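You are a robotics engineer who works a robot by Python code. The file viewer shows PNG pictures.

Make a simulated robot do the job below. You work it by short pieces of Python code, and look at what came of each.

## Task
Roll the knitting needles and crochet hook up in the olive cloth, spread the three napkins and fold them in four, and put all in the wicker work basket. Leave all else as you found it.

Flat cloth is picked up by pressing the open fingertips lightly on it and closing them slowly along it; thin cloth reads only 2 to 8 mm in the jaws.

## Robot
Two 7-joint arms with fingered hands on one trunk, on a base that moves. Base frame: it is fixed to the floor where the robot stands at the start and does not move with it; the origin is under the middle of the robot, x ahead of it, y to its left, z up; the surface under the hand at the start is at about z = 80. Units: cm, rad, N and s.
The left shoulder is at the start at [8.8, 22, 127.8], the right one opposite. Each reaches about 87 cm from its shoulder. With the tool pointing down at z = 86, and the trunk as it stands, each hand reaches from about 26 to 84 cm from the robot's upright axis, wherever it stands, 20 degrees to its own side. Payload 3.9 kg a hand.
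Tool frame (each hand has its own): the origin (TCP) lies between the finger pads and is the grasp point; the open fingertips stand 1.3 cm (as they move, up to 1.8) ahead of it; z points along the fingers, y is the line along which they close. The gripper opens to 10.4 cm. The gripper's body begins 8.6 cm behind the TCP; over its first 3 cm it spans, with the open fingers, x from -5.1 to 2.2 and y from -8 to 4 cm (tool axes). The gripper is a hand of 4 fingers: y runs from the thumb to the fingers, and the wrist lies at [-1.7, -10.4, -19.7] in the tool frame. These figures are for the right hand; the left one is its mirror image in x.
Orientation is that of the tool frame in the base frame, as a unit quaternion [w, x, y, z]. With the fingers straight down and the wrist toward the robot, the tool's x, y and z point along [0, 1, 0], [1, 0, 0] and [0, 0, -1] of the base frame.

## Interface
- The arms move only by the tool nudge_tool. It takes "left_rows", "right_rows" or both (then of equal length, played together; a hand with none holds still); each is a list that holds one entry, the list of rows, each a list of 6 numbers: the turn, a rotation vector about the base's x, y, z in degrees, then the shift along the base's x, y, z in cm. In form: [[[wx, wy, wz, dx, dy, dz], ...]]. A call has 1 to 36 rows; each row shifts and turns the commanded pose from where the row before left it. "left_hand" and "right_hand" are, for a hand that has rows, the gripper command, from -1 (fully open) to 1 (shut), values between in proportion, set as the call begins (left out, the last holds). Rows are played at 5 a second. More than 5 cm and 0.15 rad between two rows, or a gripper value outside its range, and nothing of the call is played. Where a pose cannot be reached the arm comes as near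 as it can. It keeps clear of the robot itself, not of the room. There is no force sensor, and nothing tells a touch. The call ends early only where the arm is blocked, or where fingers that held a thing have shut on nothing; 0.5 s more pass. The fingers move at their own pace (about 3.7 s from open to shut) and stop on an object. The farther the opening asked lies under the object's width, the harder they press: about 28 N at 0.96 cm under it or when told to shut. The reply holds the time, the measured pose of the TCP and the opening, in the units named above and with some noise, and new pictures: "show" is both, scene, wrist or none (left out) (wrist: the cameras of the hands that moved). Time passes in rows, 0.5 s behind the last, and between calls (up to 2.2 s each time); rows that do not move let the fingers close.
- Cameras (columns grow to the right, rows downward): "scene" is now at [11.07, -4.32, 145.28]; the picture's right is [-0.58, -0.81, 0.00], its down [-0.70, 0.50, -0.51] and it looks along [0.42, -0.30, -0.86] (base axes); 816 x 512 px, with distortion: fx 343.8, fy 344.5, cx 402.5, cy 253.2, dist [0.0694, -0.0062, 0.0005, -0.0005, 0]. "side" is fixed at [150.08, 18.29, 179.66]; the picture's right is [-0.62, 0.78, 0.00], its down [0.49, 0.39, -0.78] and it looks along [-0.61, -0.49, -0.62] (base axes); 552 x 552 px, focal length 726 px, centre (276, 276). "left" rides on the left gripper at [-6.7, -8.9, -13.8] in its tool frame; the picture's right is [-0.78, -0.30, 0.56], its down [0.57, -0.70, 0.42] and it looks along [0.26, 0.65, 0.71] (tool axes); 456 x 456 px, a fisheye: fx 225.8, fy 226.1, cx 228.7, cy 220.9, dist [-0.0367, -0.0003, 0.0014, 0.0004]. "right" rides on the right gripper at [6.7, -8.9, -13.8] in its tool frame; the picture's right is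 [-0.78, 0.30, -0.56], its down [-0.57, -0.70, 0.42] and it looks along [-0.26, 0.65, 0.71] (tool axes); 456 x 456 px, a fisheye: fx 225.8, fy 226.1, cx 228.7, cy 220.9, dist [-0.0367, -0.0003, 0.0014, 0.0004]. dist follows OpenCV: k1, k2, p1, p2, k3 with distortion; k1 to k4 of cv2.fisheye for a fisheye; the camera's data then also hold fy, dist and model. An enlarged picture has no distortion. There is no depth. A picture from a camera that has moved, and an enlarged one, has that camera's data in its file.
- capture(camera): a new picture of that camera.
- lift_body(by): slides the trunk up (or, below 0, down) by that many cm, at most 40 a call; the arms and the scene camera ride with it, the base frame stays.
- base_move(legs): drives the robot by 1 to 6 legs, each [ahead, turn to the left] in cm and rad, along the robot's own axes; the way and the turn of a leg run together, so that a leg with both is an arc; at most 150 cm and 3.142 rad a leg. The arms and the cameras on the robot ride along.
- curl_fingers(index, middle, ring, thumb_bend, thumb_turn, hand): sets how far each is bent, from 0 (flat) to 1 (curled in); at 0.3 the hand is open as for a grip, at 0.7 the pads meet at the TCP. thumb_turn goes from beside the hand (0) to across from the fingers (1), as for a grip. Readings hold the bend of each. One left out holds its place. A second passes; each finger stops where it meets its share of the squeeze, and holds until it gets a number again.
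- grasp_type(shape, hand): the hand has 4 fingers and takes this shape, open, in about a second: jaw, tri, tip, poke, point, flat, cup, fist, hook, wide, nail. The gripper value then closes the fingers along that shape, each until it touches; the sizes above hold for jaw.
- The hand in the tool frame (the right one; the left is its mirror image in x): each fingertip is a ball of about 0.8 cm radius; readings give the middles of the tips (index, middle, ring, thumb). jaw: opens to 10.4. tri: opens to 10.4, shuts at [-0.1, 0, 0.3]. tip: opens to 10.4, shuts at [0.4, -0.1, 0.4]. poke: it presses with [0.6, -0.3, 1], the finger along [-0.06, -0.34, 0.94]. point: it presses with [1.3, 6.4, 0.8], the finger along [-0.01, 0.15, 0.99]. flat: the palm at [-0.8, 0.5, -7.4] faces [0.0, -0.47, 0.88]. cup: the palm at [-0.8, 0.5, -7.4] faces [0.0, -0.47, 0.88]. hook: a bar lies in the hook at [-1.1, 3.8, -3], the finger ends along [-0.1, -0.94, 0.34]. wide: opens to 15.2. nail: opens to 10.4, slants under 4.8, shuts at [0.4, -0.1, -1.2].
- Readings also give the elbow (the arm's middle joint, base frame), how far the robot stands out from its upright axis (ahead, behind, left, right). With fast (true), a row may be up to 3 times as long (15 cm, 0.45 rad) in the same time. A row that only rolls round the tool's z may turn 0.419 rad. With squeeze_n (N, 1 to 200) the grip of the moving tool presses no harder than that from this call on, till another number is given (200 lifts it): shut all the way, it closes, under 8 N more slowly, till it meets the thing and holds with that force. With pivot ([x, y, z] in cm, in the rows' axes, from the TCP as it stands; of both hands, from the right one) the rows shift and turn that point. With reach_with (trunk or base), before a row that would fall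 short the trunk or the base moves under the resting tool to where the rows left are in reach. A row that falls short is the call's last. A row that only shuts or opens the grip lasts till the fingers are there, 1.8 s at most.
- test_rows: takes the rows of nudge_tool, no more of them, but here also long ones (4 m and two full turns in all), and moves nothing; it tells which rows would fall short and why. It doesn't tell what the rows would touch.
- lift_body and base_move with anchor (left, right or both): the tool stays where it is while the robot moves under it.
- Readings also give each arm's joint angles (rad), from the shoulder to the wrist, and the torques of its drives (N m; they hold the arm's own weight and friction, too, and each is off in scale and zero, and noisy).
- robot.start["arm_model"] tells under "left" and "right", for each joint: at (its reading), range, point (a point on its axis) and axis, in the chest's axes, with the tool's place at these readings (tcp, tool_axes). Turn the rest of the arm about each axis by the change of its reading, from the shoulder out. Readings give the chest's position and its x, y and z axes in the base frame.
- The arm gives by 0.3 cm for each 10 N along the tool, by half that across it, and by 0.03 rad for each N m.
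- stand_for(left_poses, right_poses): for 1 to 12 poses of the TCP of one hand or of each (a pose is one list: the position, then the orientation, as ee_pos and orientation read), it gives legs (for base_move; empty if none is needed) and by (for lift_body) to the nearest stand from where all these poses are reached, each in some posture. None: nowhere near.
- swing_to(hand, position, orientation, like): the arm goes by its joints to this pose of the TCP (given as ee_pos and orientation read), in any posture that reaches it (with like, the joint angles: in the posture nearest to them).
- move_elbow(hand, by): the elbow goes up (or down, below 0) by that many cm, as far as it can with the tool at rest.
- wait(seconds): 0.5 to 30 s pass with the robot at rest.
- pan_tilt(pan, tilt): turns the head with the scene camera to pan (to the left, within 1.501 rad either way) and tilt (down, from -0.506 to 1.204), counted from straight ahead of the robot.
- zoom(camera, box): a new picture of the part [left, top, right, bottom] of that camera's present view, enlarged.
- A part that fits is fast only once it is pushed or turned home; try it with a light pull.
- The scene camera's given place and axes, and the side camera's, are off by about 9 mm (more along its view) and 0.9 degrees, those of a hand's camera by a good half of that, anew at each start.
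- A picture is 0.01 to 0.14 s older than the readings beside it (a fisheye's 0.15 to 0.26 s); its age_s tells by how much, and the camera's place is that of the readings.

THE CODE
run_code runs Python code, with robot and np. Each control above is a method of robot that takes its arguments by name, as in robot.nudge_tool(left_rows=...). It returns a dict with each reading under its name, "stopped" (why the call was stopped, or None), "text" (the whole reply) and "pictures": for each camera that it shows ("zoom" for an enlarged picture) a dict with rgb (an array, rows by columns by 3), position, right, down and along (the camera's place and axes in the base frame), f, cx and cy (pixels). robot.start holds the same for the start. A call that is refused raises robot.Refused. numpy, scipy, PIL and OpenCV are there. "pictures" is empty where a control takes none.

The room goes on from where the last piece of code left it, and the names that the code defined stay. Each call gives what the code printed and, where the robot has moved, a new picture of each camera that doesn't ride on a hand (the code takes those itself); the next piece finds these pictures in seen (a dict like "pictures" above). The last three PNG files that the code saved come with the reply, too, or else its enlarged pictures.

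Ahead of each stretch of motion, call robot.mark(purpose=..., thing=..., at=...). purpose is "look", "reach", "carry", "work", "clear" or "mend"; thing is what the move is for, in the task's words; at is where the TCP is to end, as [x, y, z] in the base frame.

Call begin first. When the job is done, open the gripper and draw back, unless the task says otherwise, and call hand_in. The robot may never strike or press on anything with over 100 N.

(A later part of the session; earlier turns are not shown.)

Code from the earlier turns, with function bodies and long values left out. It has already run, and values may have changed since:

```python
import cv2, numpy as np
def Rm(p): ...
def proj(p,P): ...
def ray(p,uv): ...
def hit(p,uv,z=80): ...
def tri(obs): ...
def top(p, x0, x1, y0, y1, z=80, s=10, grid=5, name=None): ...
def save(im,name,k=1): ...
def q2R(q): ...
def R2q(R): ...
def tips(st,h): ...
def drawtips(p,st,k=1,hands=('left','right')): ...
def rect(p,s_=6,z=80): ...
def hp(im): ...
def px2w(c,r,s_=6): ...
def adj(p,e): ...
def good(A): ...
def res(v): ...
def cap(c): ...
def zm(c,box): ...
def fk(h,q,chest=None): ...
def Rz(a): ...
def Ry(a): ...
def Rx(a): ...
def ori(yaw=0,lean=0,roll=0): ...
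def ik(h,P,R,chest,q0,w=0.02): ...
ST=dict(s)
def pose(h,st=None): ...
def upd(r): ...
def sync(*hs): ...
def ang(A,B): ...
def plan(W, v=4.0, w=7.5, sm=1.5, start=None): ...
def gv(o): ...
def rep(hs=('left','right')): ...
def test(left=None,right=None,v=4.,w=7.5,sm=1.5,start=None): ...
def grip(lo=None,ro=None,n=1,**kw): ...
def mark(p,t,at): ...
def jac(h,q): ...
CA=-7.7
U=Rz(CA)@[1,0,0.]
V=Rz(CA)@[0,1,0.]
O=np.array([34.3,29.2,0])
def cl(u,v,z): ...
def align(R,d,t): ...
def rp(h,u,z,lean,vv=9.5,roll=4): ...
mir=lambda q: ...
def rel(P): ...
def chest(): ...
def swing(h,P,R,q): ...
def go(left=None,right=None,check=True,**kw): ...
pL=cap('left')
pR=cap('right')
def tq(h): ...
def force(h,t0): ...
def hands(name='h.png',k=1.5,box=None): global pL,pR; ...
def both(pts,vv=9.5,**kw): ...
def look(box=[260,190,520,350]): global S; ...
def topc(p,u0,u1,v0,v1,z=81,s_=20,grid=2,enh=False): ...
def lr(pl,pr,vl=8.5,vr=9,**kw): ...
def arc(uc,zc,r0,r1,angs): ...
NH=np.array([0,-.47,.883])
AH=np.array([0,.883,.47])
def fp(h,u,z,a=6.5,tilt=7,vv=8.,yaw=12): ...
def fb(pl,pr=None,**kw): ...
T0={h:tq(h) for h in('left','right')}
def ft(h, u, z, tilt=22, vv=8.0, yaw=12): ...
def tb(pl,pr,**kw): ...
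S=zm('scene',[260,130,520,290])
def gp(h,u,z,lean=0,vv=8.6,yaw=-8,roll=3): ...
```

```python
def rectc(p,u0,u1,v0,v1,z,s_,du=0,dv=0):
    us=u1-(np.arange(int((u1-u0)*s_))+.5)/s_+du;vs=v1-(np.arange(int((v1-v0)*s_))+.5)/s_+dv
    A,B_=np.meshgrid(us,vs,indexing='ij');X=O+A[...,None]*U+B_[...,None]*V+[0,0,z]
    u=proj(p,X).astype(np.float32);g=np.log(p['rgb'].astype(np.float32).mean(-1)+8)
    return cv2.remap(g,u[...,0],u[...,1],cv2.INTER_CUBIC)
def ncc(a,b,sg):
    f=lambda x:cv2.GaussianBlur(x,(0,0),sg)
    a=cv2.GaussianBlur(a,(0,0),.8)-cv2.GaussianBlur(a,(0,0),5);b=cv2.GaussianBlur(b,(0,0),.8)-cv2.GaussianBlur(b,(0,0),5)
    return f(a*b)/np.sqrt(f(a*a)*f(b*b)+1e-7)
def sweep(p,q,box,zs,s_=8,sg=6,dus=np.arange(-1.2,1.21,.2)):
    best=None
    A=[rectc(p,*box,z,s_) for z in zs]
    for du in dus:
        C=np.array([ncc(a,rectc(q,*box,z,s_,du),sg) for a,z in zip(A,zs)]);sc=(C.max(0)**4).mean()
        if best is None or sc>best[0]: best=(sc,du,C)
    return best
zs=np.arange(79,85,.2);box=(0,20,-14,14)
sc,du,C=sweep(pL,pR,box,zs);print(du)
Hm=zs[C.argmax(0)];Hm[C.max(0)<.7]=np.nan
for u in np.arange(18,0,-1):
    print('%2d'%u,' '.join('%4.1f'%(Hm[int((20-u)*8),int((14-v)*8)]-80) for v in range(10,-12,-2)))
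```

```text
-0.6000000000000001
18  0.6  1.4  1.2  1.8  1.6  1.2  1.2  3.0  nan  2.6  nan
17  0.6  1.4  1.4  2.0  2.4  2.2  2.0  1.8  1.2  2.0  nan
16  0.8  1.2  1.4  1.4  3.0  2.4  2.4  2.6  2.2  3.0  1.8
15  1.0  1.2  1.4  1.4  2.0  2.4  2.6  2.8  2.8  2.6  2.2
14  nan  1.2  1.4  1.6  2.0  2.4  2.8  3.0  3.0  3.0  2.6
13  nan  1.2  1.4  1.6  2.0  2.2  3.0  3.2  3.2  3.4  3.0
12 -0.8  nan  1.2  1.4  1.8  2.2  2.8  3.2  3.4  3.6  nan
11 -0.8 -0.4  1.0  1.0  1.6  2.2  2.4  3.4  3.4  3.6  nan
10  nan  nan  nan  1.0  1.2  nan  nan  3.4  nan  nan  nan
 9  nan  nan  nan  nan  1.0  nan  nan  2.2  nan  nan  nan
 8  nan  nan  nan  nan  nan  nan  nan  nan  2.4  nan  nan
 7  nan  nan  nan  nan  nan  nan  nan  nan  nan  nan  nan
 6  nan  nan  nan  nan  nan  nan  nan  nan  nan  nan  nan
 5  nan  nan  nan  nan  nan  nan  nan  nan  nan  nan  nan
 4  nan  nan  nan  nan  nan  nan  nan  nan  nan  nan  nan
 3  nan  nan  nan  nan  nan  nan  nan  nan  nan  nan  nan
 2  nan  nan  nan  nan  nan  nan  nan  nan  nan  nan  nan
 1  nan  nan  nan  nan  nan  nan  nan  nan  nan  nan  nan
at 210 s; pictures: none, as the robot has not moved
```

```python
def gb(pl,pr,**kw): return go(left=[gp('left',*a) for a in pl],right=[gp('right',*a) for a in pr],**kw)
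gb([(13.9,84,0)],[(10.9,84,0)],lo=6.8,ro=6.8,v=.9,quiet=True)
T0={h:tq(h) for h in('left','right')}
gb([(13.9,81.4,0)],[(10.9,81.3,0)],v=.6)
for h in T0: print(h,force(h,T0[h]),tips(ST,h)[:,2]-.8)
p1=cap('left'),cap('right')
mark('work','olive cloth with the needles',cl(12,0,95))
gb([(12.9,81.4,0)],[(9.9,81.3,0)],v=.1,lo=0,ro=0,squeeze_n=7,post=4)
for h in T0: print(h,force(h,T0[h]),tips(ST,h)[:,2]-.8,np.array(ST[h+'_fingertips'])[:,1])
look([260,130,520,290]);save(np.hstack([p1[0]['rgb'][100:400,100:456],p1[1]['rgb'][100:400,0:356]]),'t1.png',1.7)
```

```text
left [49.25 35.89 81.65] err [0.02 0.03 0.25] 0.3 gap 6.87 lowtip 80.46 q [ 0.28  0.34 -0.49  1.54  0.2  -1.    0.47] elb [  8.6   56.78 100.91]
right [43.99 19.31 81.51] err [0.04 0.09 0.21] 0.1 gap 6.69 lowtip 80.22 q [ 0.83  0.55 -1.4   1.55  0.26 -1.13  1.66] elb [ 11.71  -6.3  110.38]
left [0.66 0.52 2.43] [80.54 80.51 80.72 80.46]
right [0.09 0.16 0.11] [80.33 80.22 80.46 80.36]
left [48.32 35.88 82.1 ] err [ 0.08 -0.11  0.7 ] 0.7 gap 1.11 lowtip 80.57 q [ 0.26  0.35 -0.49  1.58  0.2  -1.01  0.47] elb [  7.9   57.11 100.71]
right [43.2  19.51 82.47] err [0.24 0.16 1.17] 0.6 gap 1.44 lowtip 80.99 q [ 0.82  0.57 -1.39  1.59  0.26 -1.16  1.66] elb [ 11.5   -6.88 110.49]
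OFF time_s: 219.8
left_ee_pos: [48.32, 35.88, 82.1]
left_orientation: [0.021, 0.798, 0.602, -0.018]
left_finger_gap: 1.11
left_shape: jaw
left_bend: [0.66, 0.66, 0.69, 0.63, 1.0]
left_fingertips: [[-0.79, 1.38, 0.27], [1.12, 1.03, 0.68], [3.01, 0.88, 0.01], [-0.06, -1.47, 0.16]]
left_joint angles: [0.25
right [43.2  19.51 82.47] err [0.24 0.16 1.17] 0.6 gap 1.44 lowtip 80.99 q [ 0.82  0.57 -1.39  1.59  0.26 -1.16  1.66] elb [ 11.5   -6.88 110.49]
Traceback (most recent call last):
  File "code67", line 9, in <module>
    gb([(12.9,81.4,0)],[(9.9,81.3,0)],v=.1,lo=0,ro=0,squeeze_n=7,post=4)
    ~~^^^^^^^^^^^^^^^^^^^^^^^^^^^^^^^^^^^^^^^^^^^^^^^^^^^^^^^^^^^^^^^^^^
  File "code67", line 2, in gb
    def gb(pl,pr,**kw): return go(left=[gp('left',*a) for a in pl],right=[gp('right',*a) for a in pr],**kw)
                               ~~^^^^^^^^^^^^^^^^^^^^^^^^^^^^^^^^^^^^^^^^^^^^^^^^^^^^^^^^^^^^^^^^^^^^^^^^^^
  File "code31", line 14, in go
    print('OFF',r['text'][:300]);rep([h]);raise RuntimeError('off')
                                          ^^^^^^^^^^^^^^^^^^^^^^^^^
RuntimeError: off
at 220 s; pictures: scene, side
```

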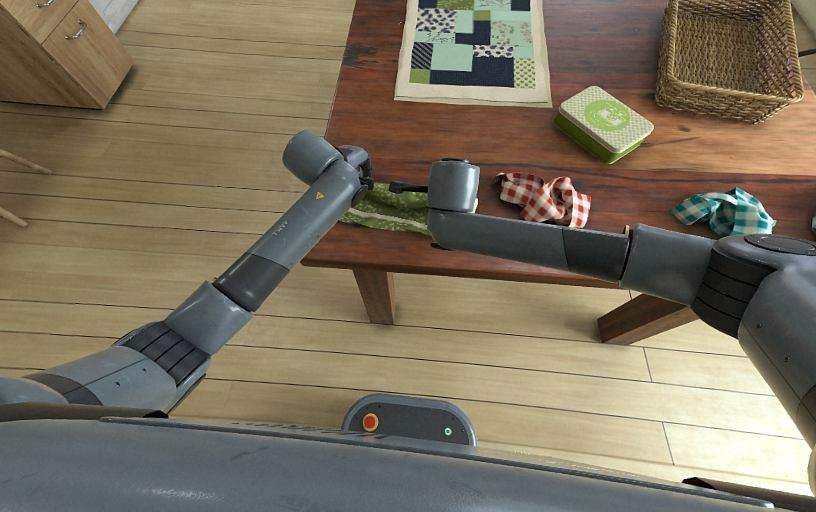

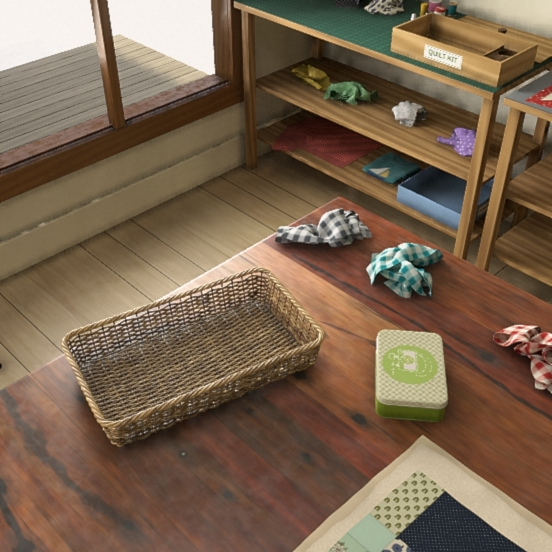

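```python
print(ST['right_fingertips'])
gb([(12.7,86,0)],[(9.9,86,0)],v=.8)
for h in T0: print(h,np.array(ST[h+'_fingertips'])[:,1])
look([260,130,520,290])
```

```text
[[0.83, 1.28, 0.23], [-1.1, 0.64, 0.62], [-3.03, 0.89, 0.16], [-0.11, -2.13, 0.25]]
left [48.08 35.97 86.16] err [ 0.04 -0.05  0.16] 0.2 gap 0.42 lowtip 84.81 q [ 0.27  0.38 -0.47  1.7   0.23 -1.14  0.49] elb [  8.42  57.98 101.11]
right [43.06 19.41 86.14] err [0.1  0.06 0.14] 0.2 gap 1.38 lowtip 84.67 q [ 0.86  0.63 -1.36  1.71  0.31 -1.24  1.64] elb [ 11.79  -8.09 111.98]
left [ 1.04  0.32  0.9  -1.18]
right [ 1.28  0.64  0.77 -2.23]
at 223 s; pictures: scene, side, h.png, z1.png
```

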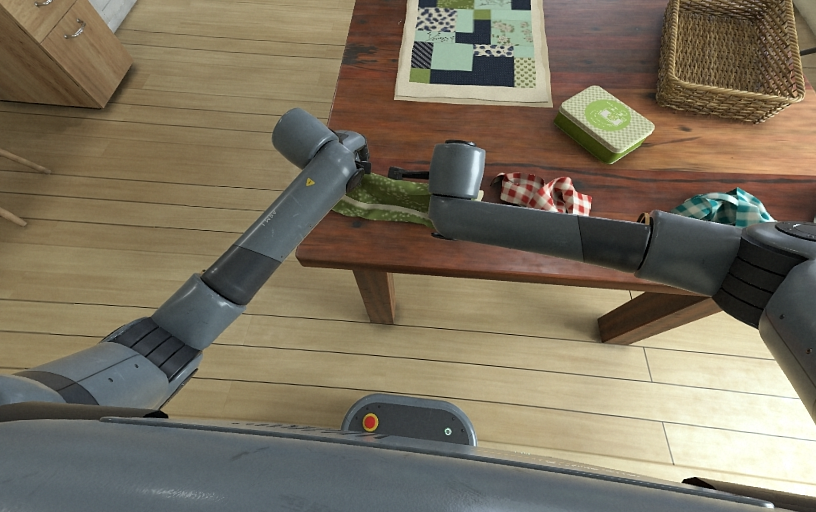

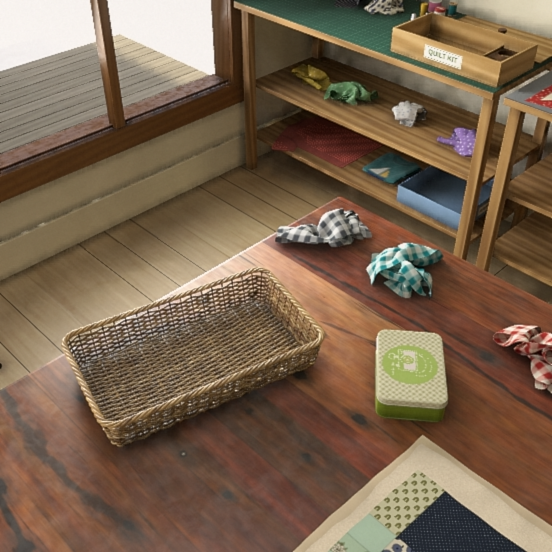

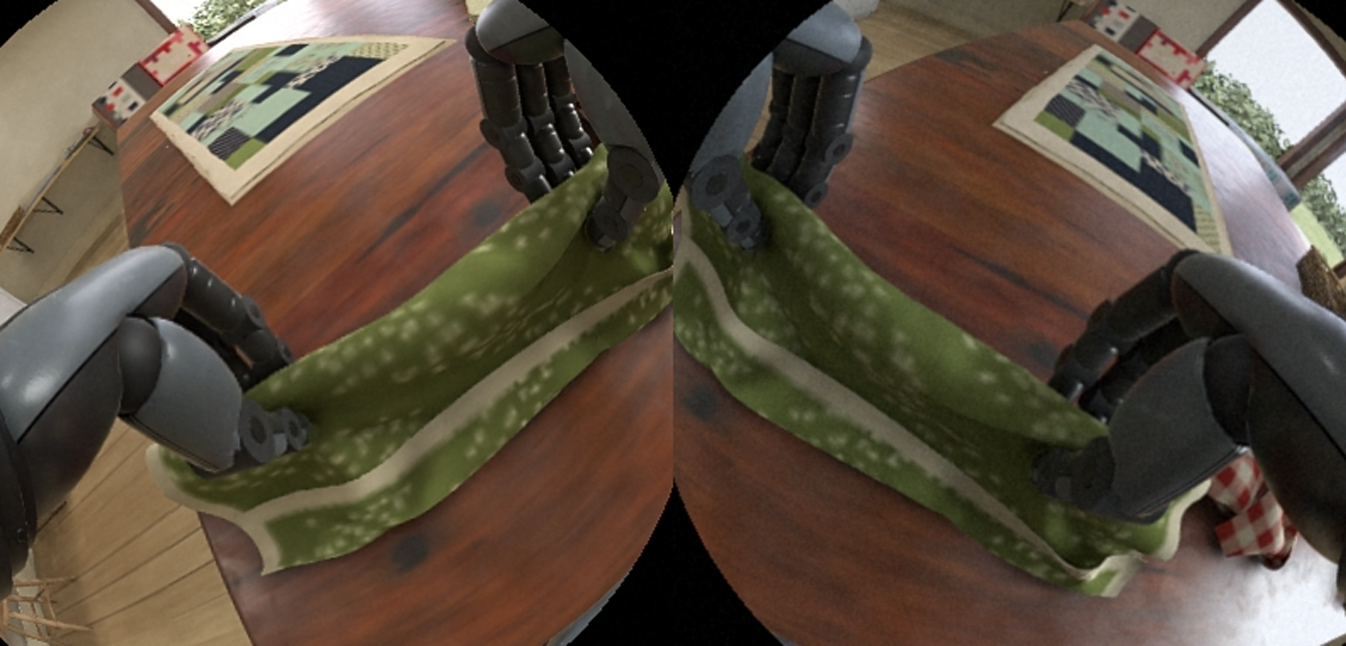

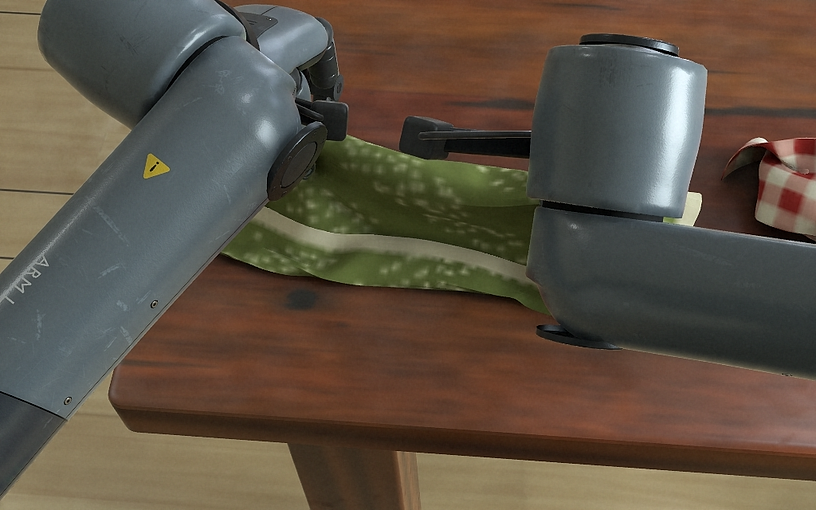

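```python
gb([(13,95,0,8.6,-3)],[(11.8,95,0,8.6,-3)],v=1.3,squeeze_n=10)
for h in T0: print(h,np.array(ST[h+'_fingertips'])[:,1])
look([260,110,520,270])
```

```text
left [48.37 35.97 95.07] err [ 0.03 -0.01  0.07] 0.1 gap 0.12 lowtip 93.72 q [ 0.35  0.38 -0.41  1.85  0.22 -1.4   0.56] elb [ 10.7   57.3  102.01]
right [44.95 19.21 95.15] err [0.11 0.11 0.15] 0.1 gap 0.78 lowtip 93.68 q [ 0.97  0.71 -1.25  1.84  0.5  -1.3   1.48] elb [ 13.32  -9.61 116.02]
left [ 0.79  0.32  0.9  -1.  ]
right [ 0.79  0.63  0.75 -1.92]
at 227 s; pictures: scene, side, h.png, z1.png
```

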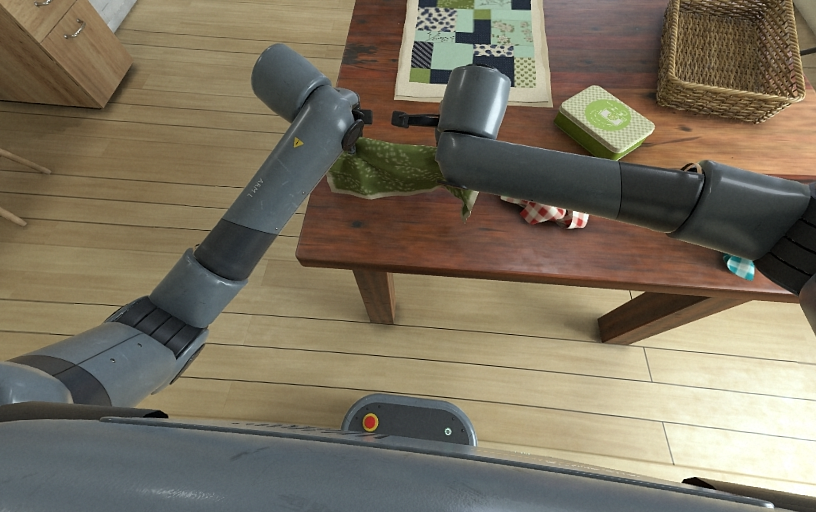

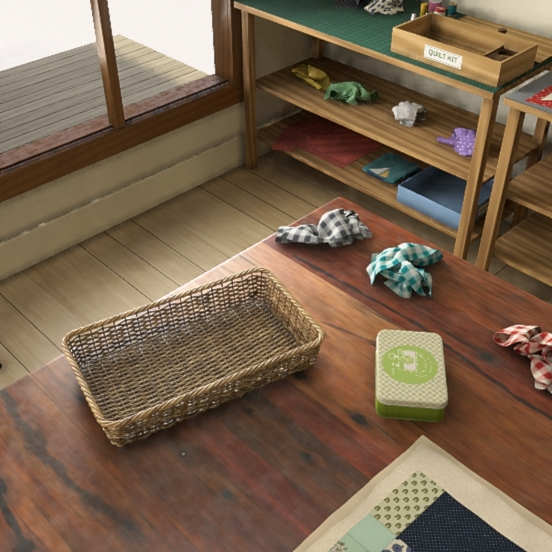

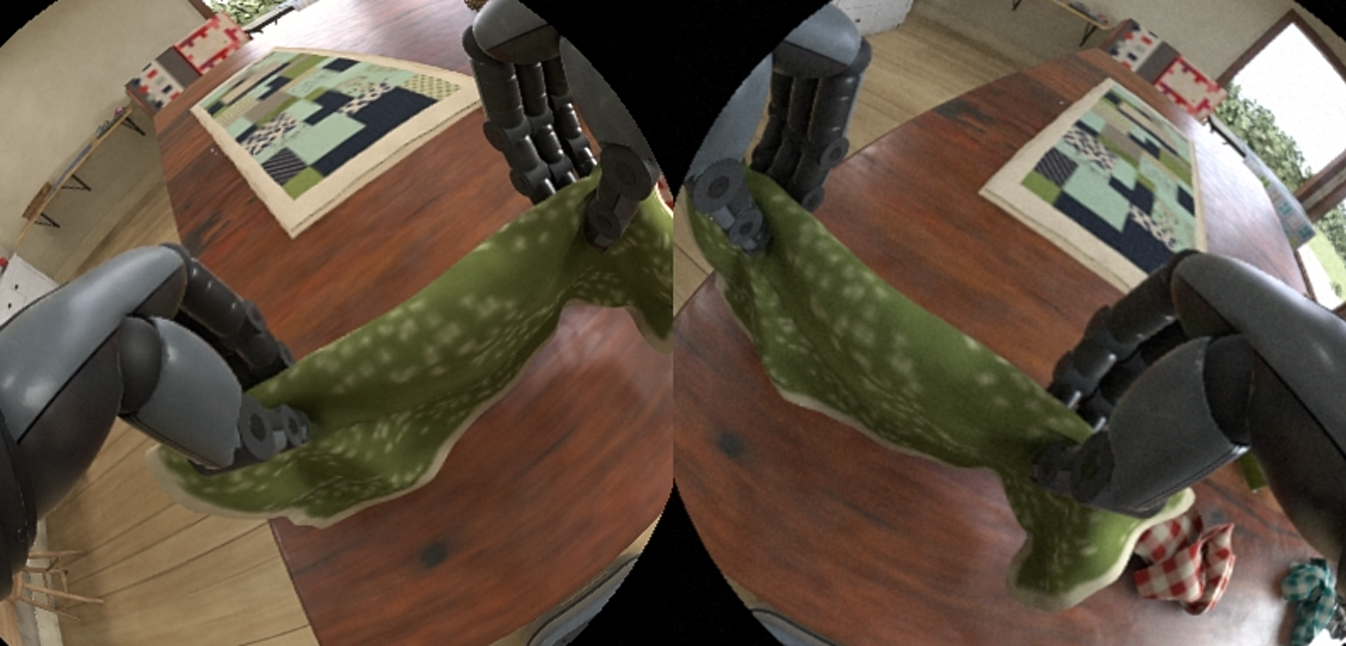

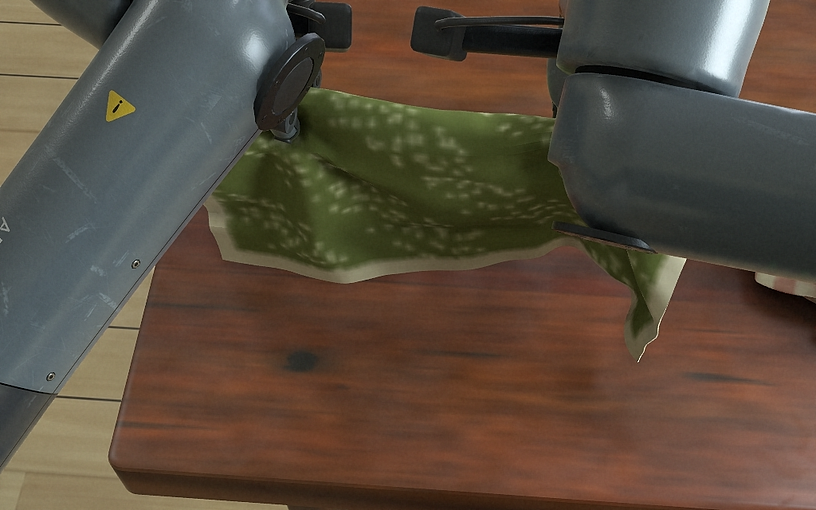

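```python
mark('work','olive cloth with the needles',cl(5,0,83.3))
pts=[(20,95.8,0),(19,94.2,3),(14,91.5,14),(8.5,86.8,30),(5,83.6,42)]
gb([a+(8.6,0) for a in pts],[a+(8.6,0) for a in pts],v=[2,1.5,1.5,1.5,1.2])
for h in T0: print(h,np.array(ST[h+'_fingertips'])[:,1])
look([260,130,520,290])
save(np.hstack([topc(q,-4,20,-21,21,z=80.5,s_=17) for q in(pL,pR)]),'t1.png')
```

```text
left [40.45 36.99 83.65] err [ 0.04 -0.06  0.05] 0.5 gap 0.12 lowtip 82.1 q [ 0.49  0.26 -0.4   1.4   0.51 -1.78  0.53] elb [ 13.8  52.9 103. ]
right [38.16 20.1  83.75] err [0.06 0.09 0.15] 0.2 gap 0.45 lowtip 82.34 q [ 0.98  0.47 -1.21  1.35  1.2  -1.4   1.04] elb [ 15.4  -3.6 113.5]
left [ 0.79  0.32  0.9  -1.  ]
right [ 0.75  0.13  0.71 -1.18]
at 231 s; pictures: scene, side, h.png, z1.png, t1.png
```

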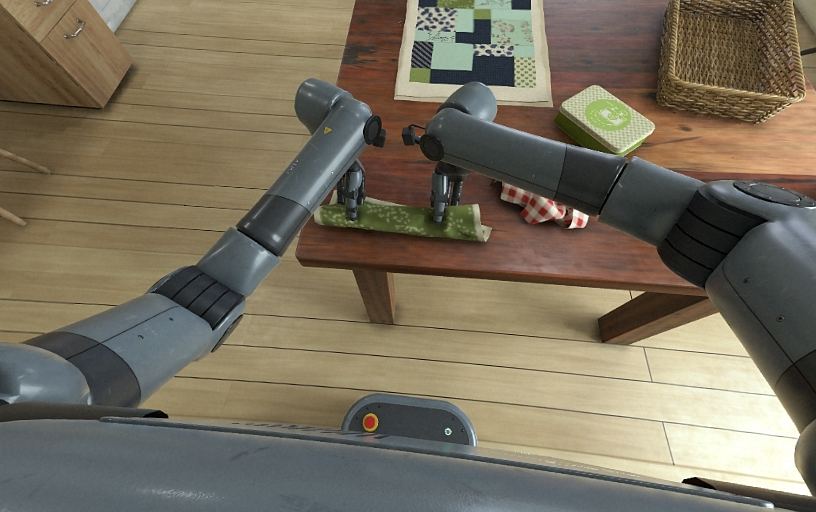

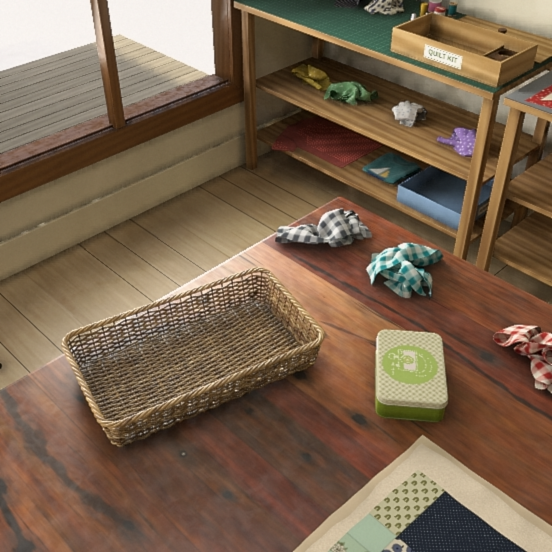

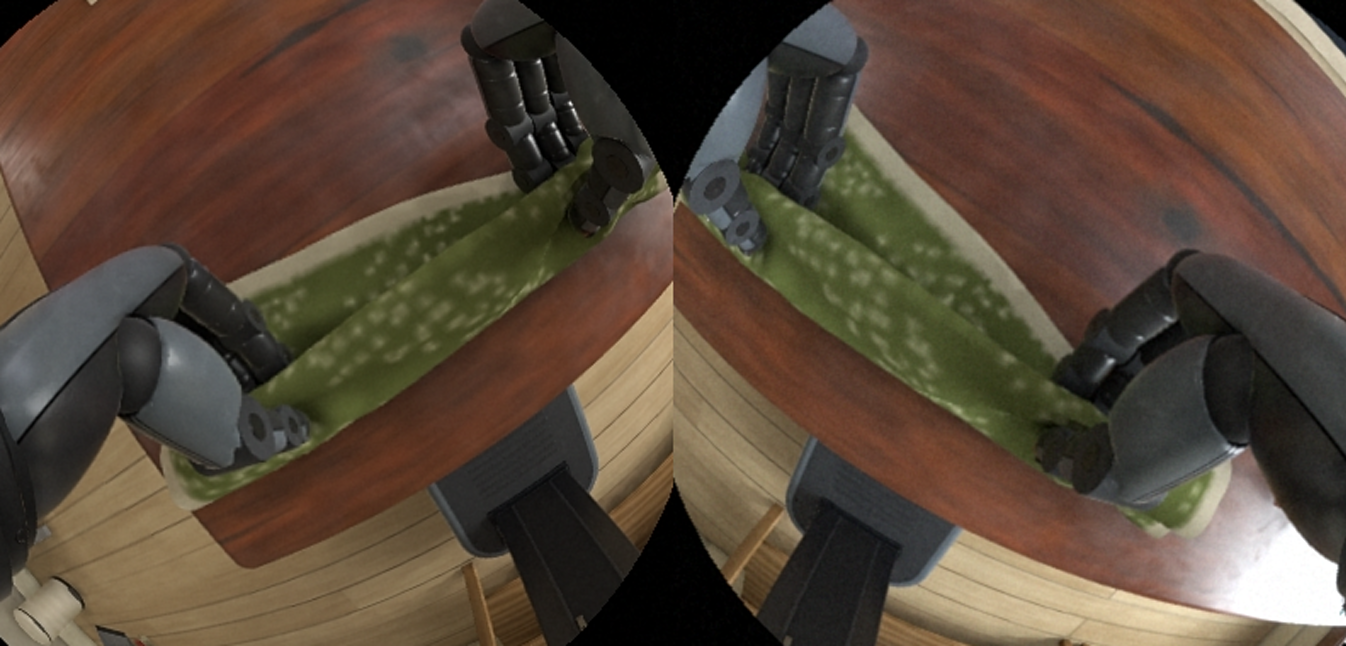

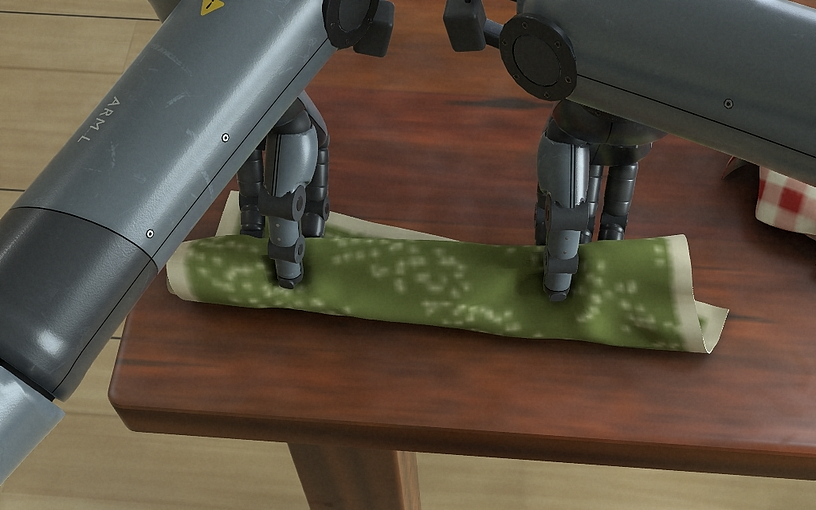

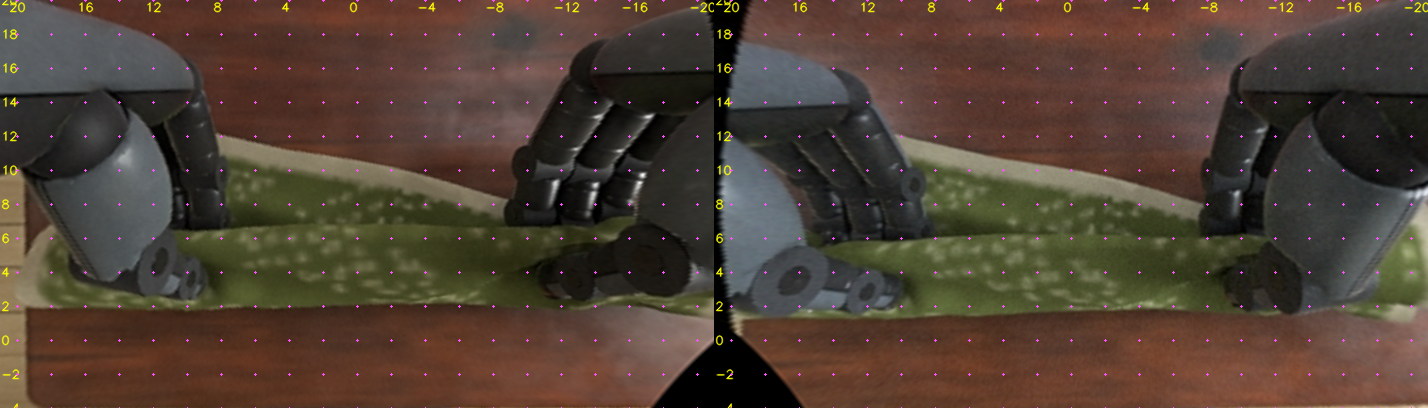

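```python
pts=[(6.3,83.0,58)]
try: gb([a+(8.6,0) for a in pts],[a+(8.6,0) for a in pts],v=.6,w=4)
except RuntimeError as e: print(e)
```

```text
left [41.63 36.83 83.09] err [-0.07 -0.05  0.09] 0.3 gap 0.12 lowtip 81.43 q [ 0.78  0.21 -0.46  0.87  0.72 -1.81  0.46] elb [ 20.01  48.88 108.51]
right [39.42 19.97 83.19] err [0.03 0.14 0.19] 0.2 gap 0.45 lowtip 81.68 q [ 1.12  0.14 -1.17  0.63  1.44 -1.53  0.67] elb [ 18.28   6.69 115.01]
at 233 s; pictures: scene, side
```

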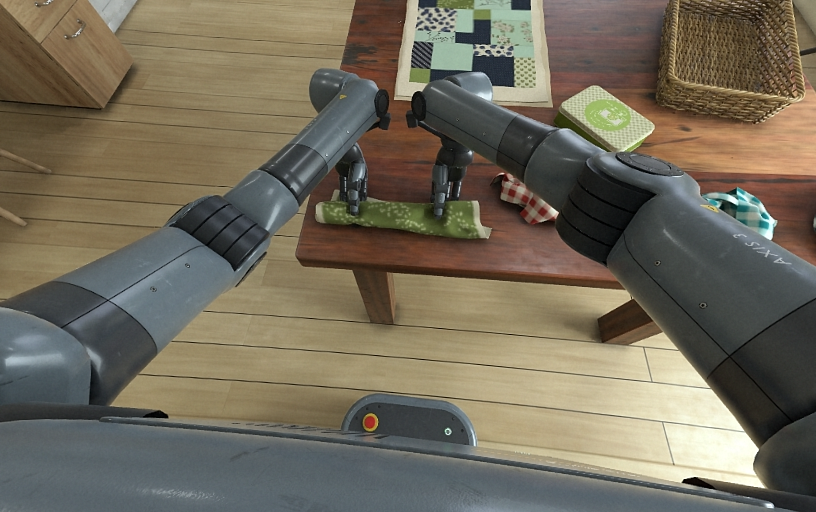

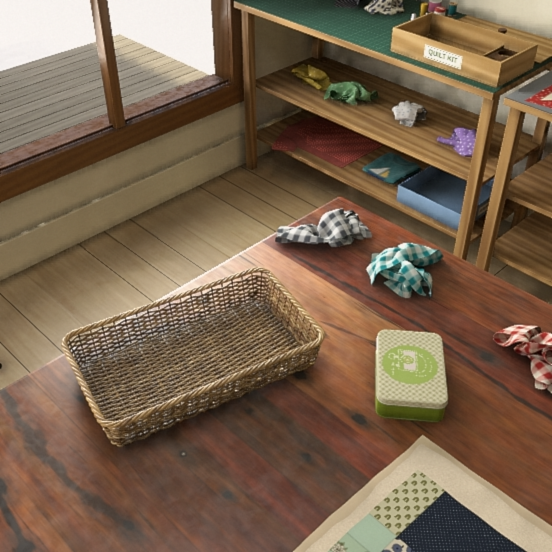

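```python
mark('clear','olive cloth with the needles',cl(9,0,88))
pts=[(8.2,83.0,42),(10.2,82.9,28),(10.5,84.5,20),(8,88,3)]
gb([a+(8.6,0) for a in pts],[a+(8.6,0) for a in pts],v=[.55,.6,1,1.5],w=4.5,lo=3.6,ro=3.6,squeeze_n=15)
look([260,130,520,290])
save(np.hstack([topc(q,-4,20,-21,21,z=81,s_=17) for q in(pL,pR)]),'t1.png')
```

```text
left [43.39 36.62 88.16] err [ 0.01 -0.03  0.16] 0.2 gap 3.75 lowtip 86.76 q [ 0.19  0.43 -0.52  1.89  0.14 -1.31  0.7 ] elb [  6.2   59.7  100.79]
right [41.13 19.72 88.14] err [0.05 0.11 0.14] 0.3 gap 3.72 lowtip 86.73 q [ 0.89  0.71 -1.36  1.83  0.41 -1.2   1.52] elb [ 11.61 -10.02 113.71]
at 236 s; pictures: scene, side, h.png, z1.png, t1.png
```

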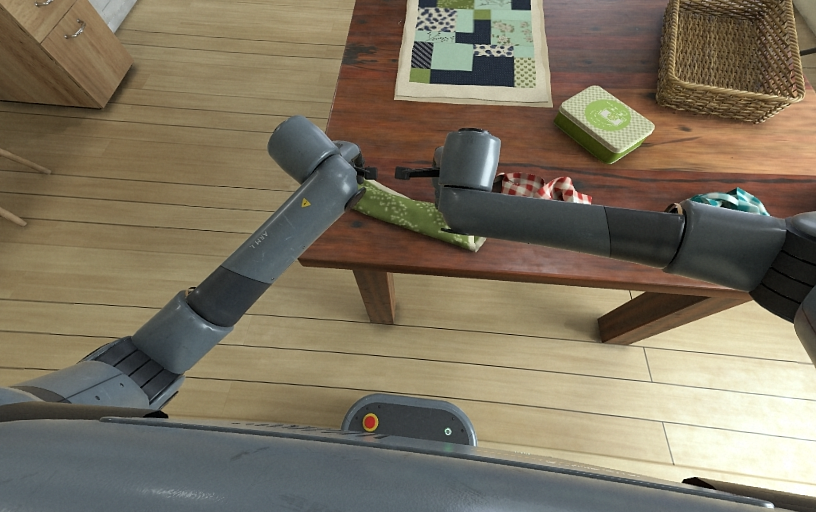

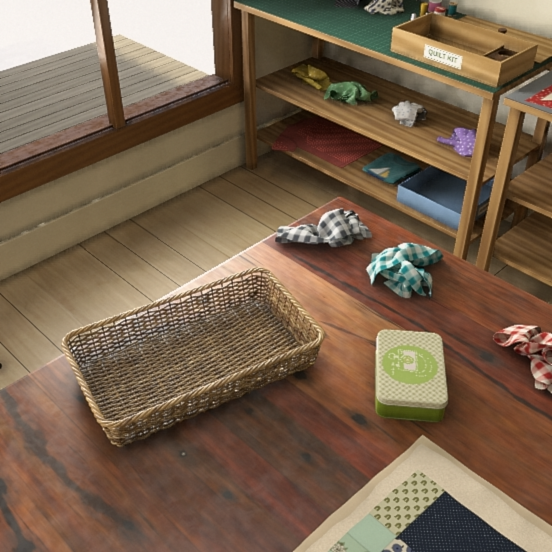

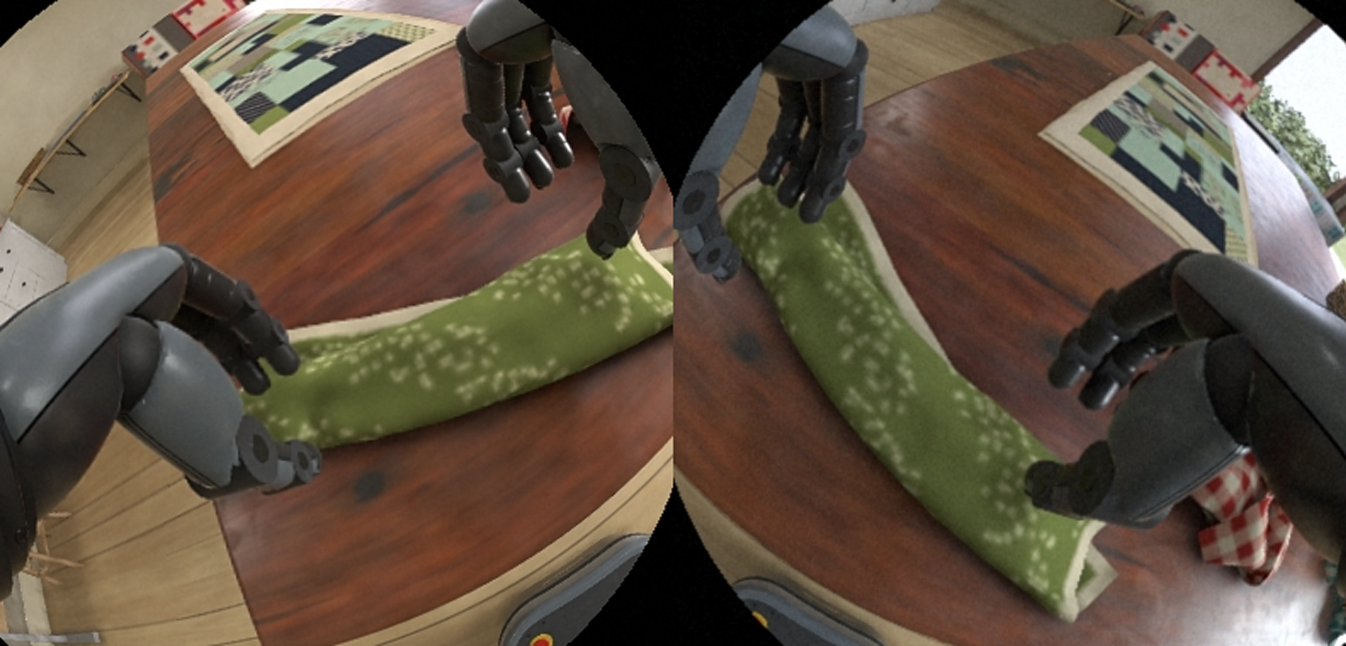

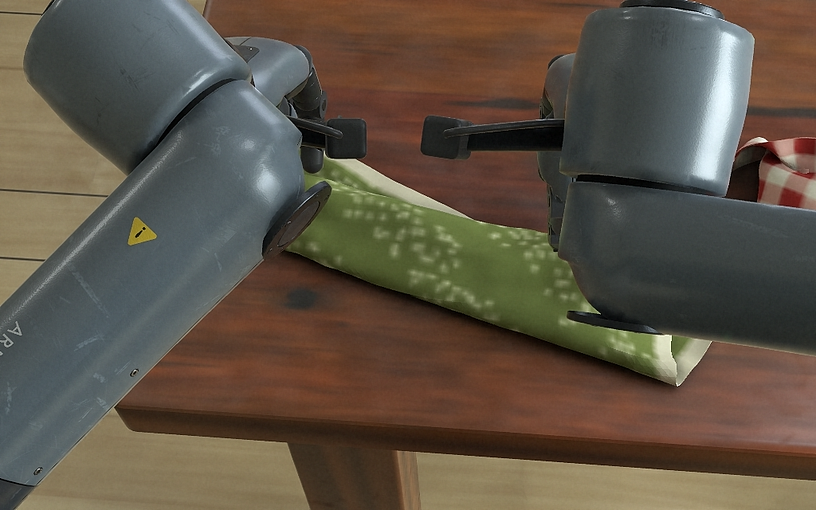

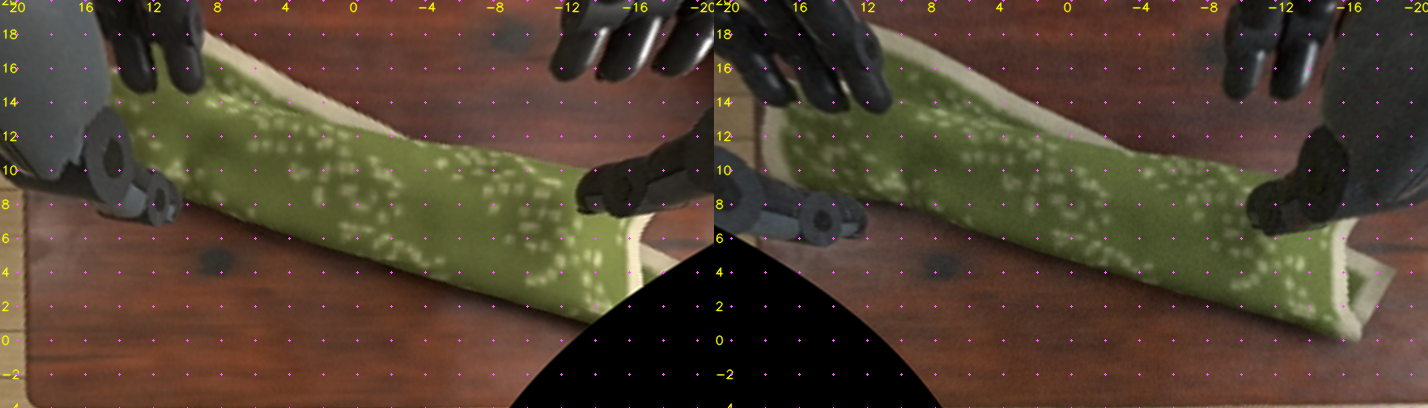

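```python
O1=cl(8.5,0,0);CB=CA-15.5;U1=Rz(CB)@[1,0,0.];V1=Rz(CB)@[0,1,0.]
def g2(h,u,z,lean=0,vv=8.7,roll=3):
    sg=1 if h=='left' else -1
    return O1+u*U1+sg*vv*V1+[0,0,z],ori(CB,lean,-sg*roll)
def g2b(pl,pr=None,**kw): return go(left=[g2('left',*a) for a in pl],right=[g2('right',*a) for a in pr or pl],**kw)
mark('reach','olive cloth with the needles',O1+[0,0,81.7])
g2b([(-.2,86,-4),(-.2,81.8,-4)],[(-.3,86,-4),(-.3,81.55,-4)],lo=7.6,ro=7.6,v=[.6,1],quiet=True)
for h in T0: print(h,tips(ST,h)[:,2]-.8)
p1=cap('left'),cap('right')
mark('work','olive cloth with the needles',O1+6*U1+[0,0,83.5])
g2b([(.4,82.2,-2)],[(.4,82.2,-2)],v=.06,lo=0,ro=0,squeeze_n=7,post=3)
for h in T0: print(h,np.array(ST[h+'_fingertips'])[:,1])
look([260,130,520,290]);save(np.hstack([p1[0]['rgb'][100:400,100:456],p1[1]['rgb'][100:400,0:356]]),'t1.png',1.7)
```

```text
left [81.05 80.87 81.15 80.39]
right [80.79 80.7  80.86 80.23]
left [46.37 35.93 82.39] err [-0.15  0.03  0.19] 0.2 gap 2.55 lowtip 81.16 q [ 0.23  0.48 -0.56  1.69  0.31 -0.95  0.43] elb [  7.29  60.7  101.51]
right [39.65 20.18 82.85] err [-0.01  0.27  0.65] 0.6 gap 0.3 lowtip 81.71 q [ 0.79  0.58 -1.43  1.71  0.17 -1.33  1.84] elb [ 10.7   -7.11 109.7 ]
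left [ 1.53  1.61  1.18 -3.2 ]
right [-0.75 -0.17  1.29 -2.58]
at 247 s; pictures: scene, side, h.png, z1.png, t1.png
```

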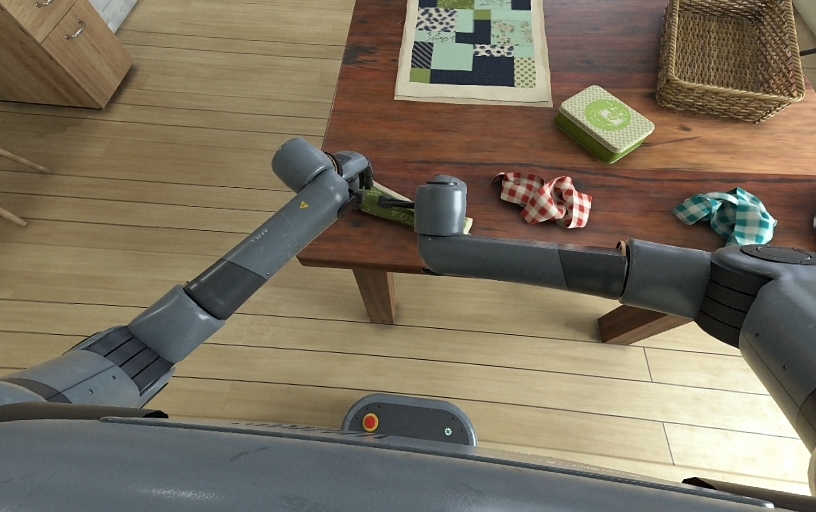

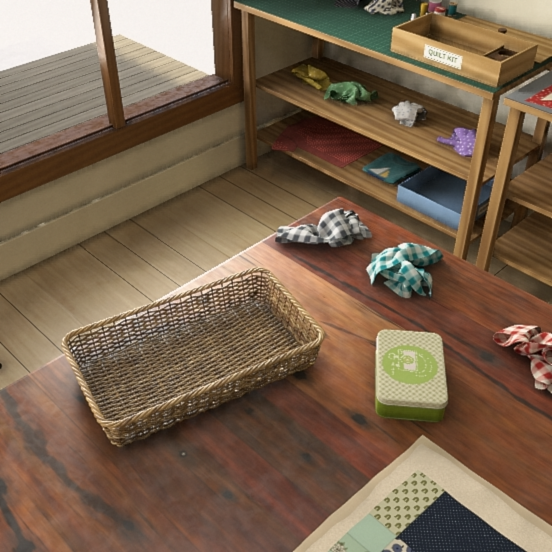

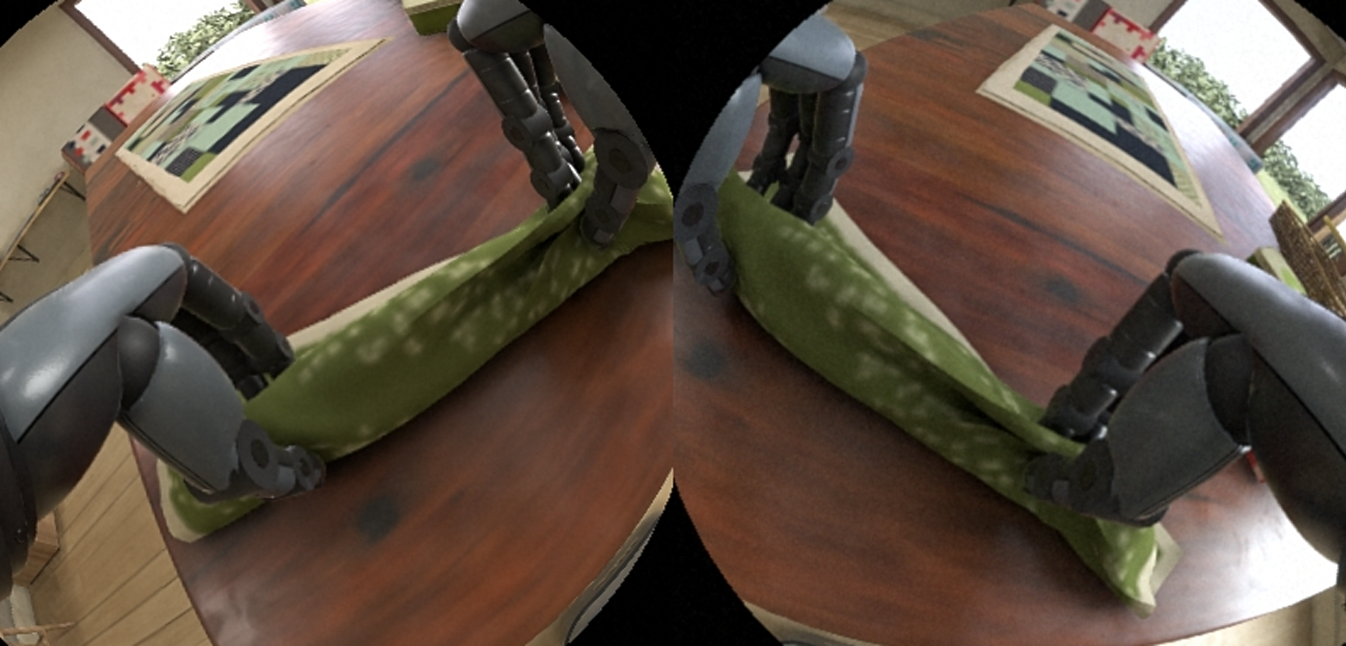

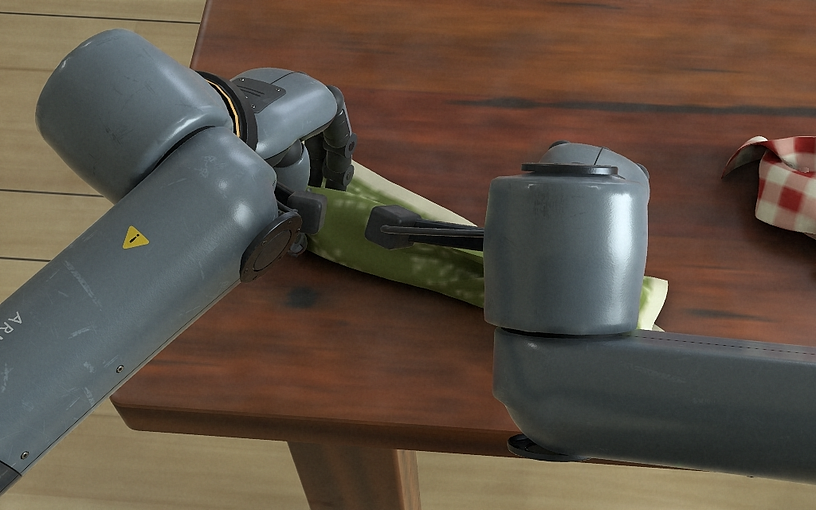

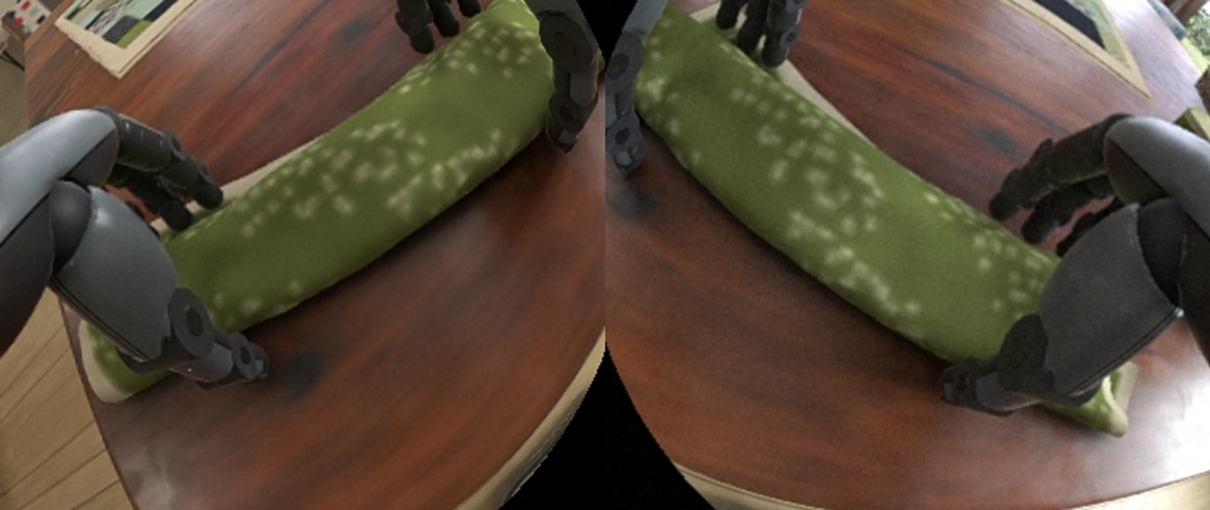

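```python
gb([(9.5,83.2,22,8.7,-10),(6.5,83.3,57,8.7,-3)],[(6,83.4,22,8.7,-10),(5.5,83.3,57,8.7,-3)],v=.8,w=4.5)
for h in T0: print(h,np.array(ST[h+'_fingertips'])[:,1])
p1=cap('left'),cap('right')
mark('clear','olive cloth with the needles',cl(9,0,88))
gb([(7.6,83.9,50,8.7,-3),(9.5,84.3,40,8.7,-3),(10.5,86,28,8.7,-3),(9,89,10,8.7,0)],[(6.6,83.9,50,8.7,-3),(8.5,84.3,40,8.7,-3),(9.5,86,28,8.7,-3),(9,89,10,8.7,0)],v=[.3,.5,1,1.5],w=4.5,lo=4.6,ro=4.6,squeeze_n=15)
look([260,130,520,290])
save(np.hstack([topc(q,-4,20,-21,21,z=81.5,s_=17) for q in(pL,pR)]),'t1.png')
```

```text
left [41.87 36.94 83.35] err [-0.04 -0.01  0.05] 0.1 gap 0.0 lowtip 81.5 q [ 0.8   0.26 -0.56  0.9   0.81 -1.79  0.46] elb [ 20.49  49.9  108.89]
right [38.65 19.89 83.52] err [0.07 0.05 0.22] 0.3 gap 0.12 lowtip 82.01 q [ 1.06  0.26 -1.14  0.87  1.4  -1.54  0.82] elb [ 17.52   2.69 114.  ]
left [ 0.01  0.08  1.18 -1.49]
right [-0.37 -0.17  0.74 -1.88]
left [44.4  36.71 89.02] err [0.02 0.09 0.02] 0.3 gap 4.68 lowtip 87.19 q [ 0.32  0.48 -0.53  1.83  0.33 -1.42  0.72] elb [ 10.11  60.09 102.61]
right [42.14 19.46 89.23] err [0.09 0.09 0.23] 0.3 gap 4.65 lowtip 87.45 q [ 0.92  0.68 -1.27  1.77  0.63 -1.24  1.38] elb [ 12.7   -9.2  114.41]
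at 255 s; pictures: scene, side, h.png, z1.png, t1.png
```

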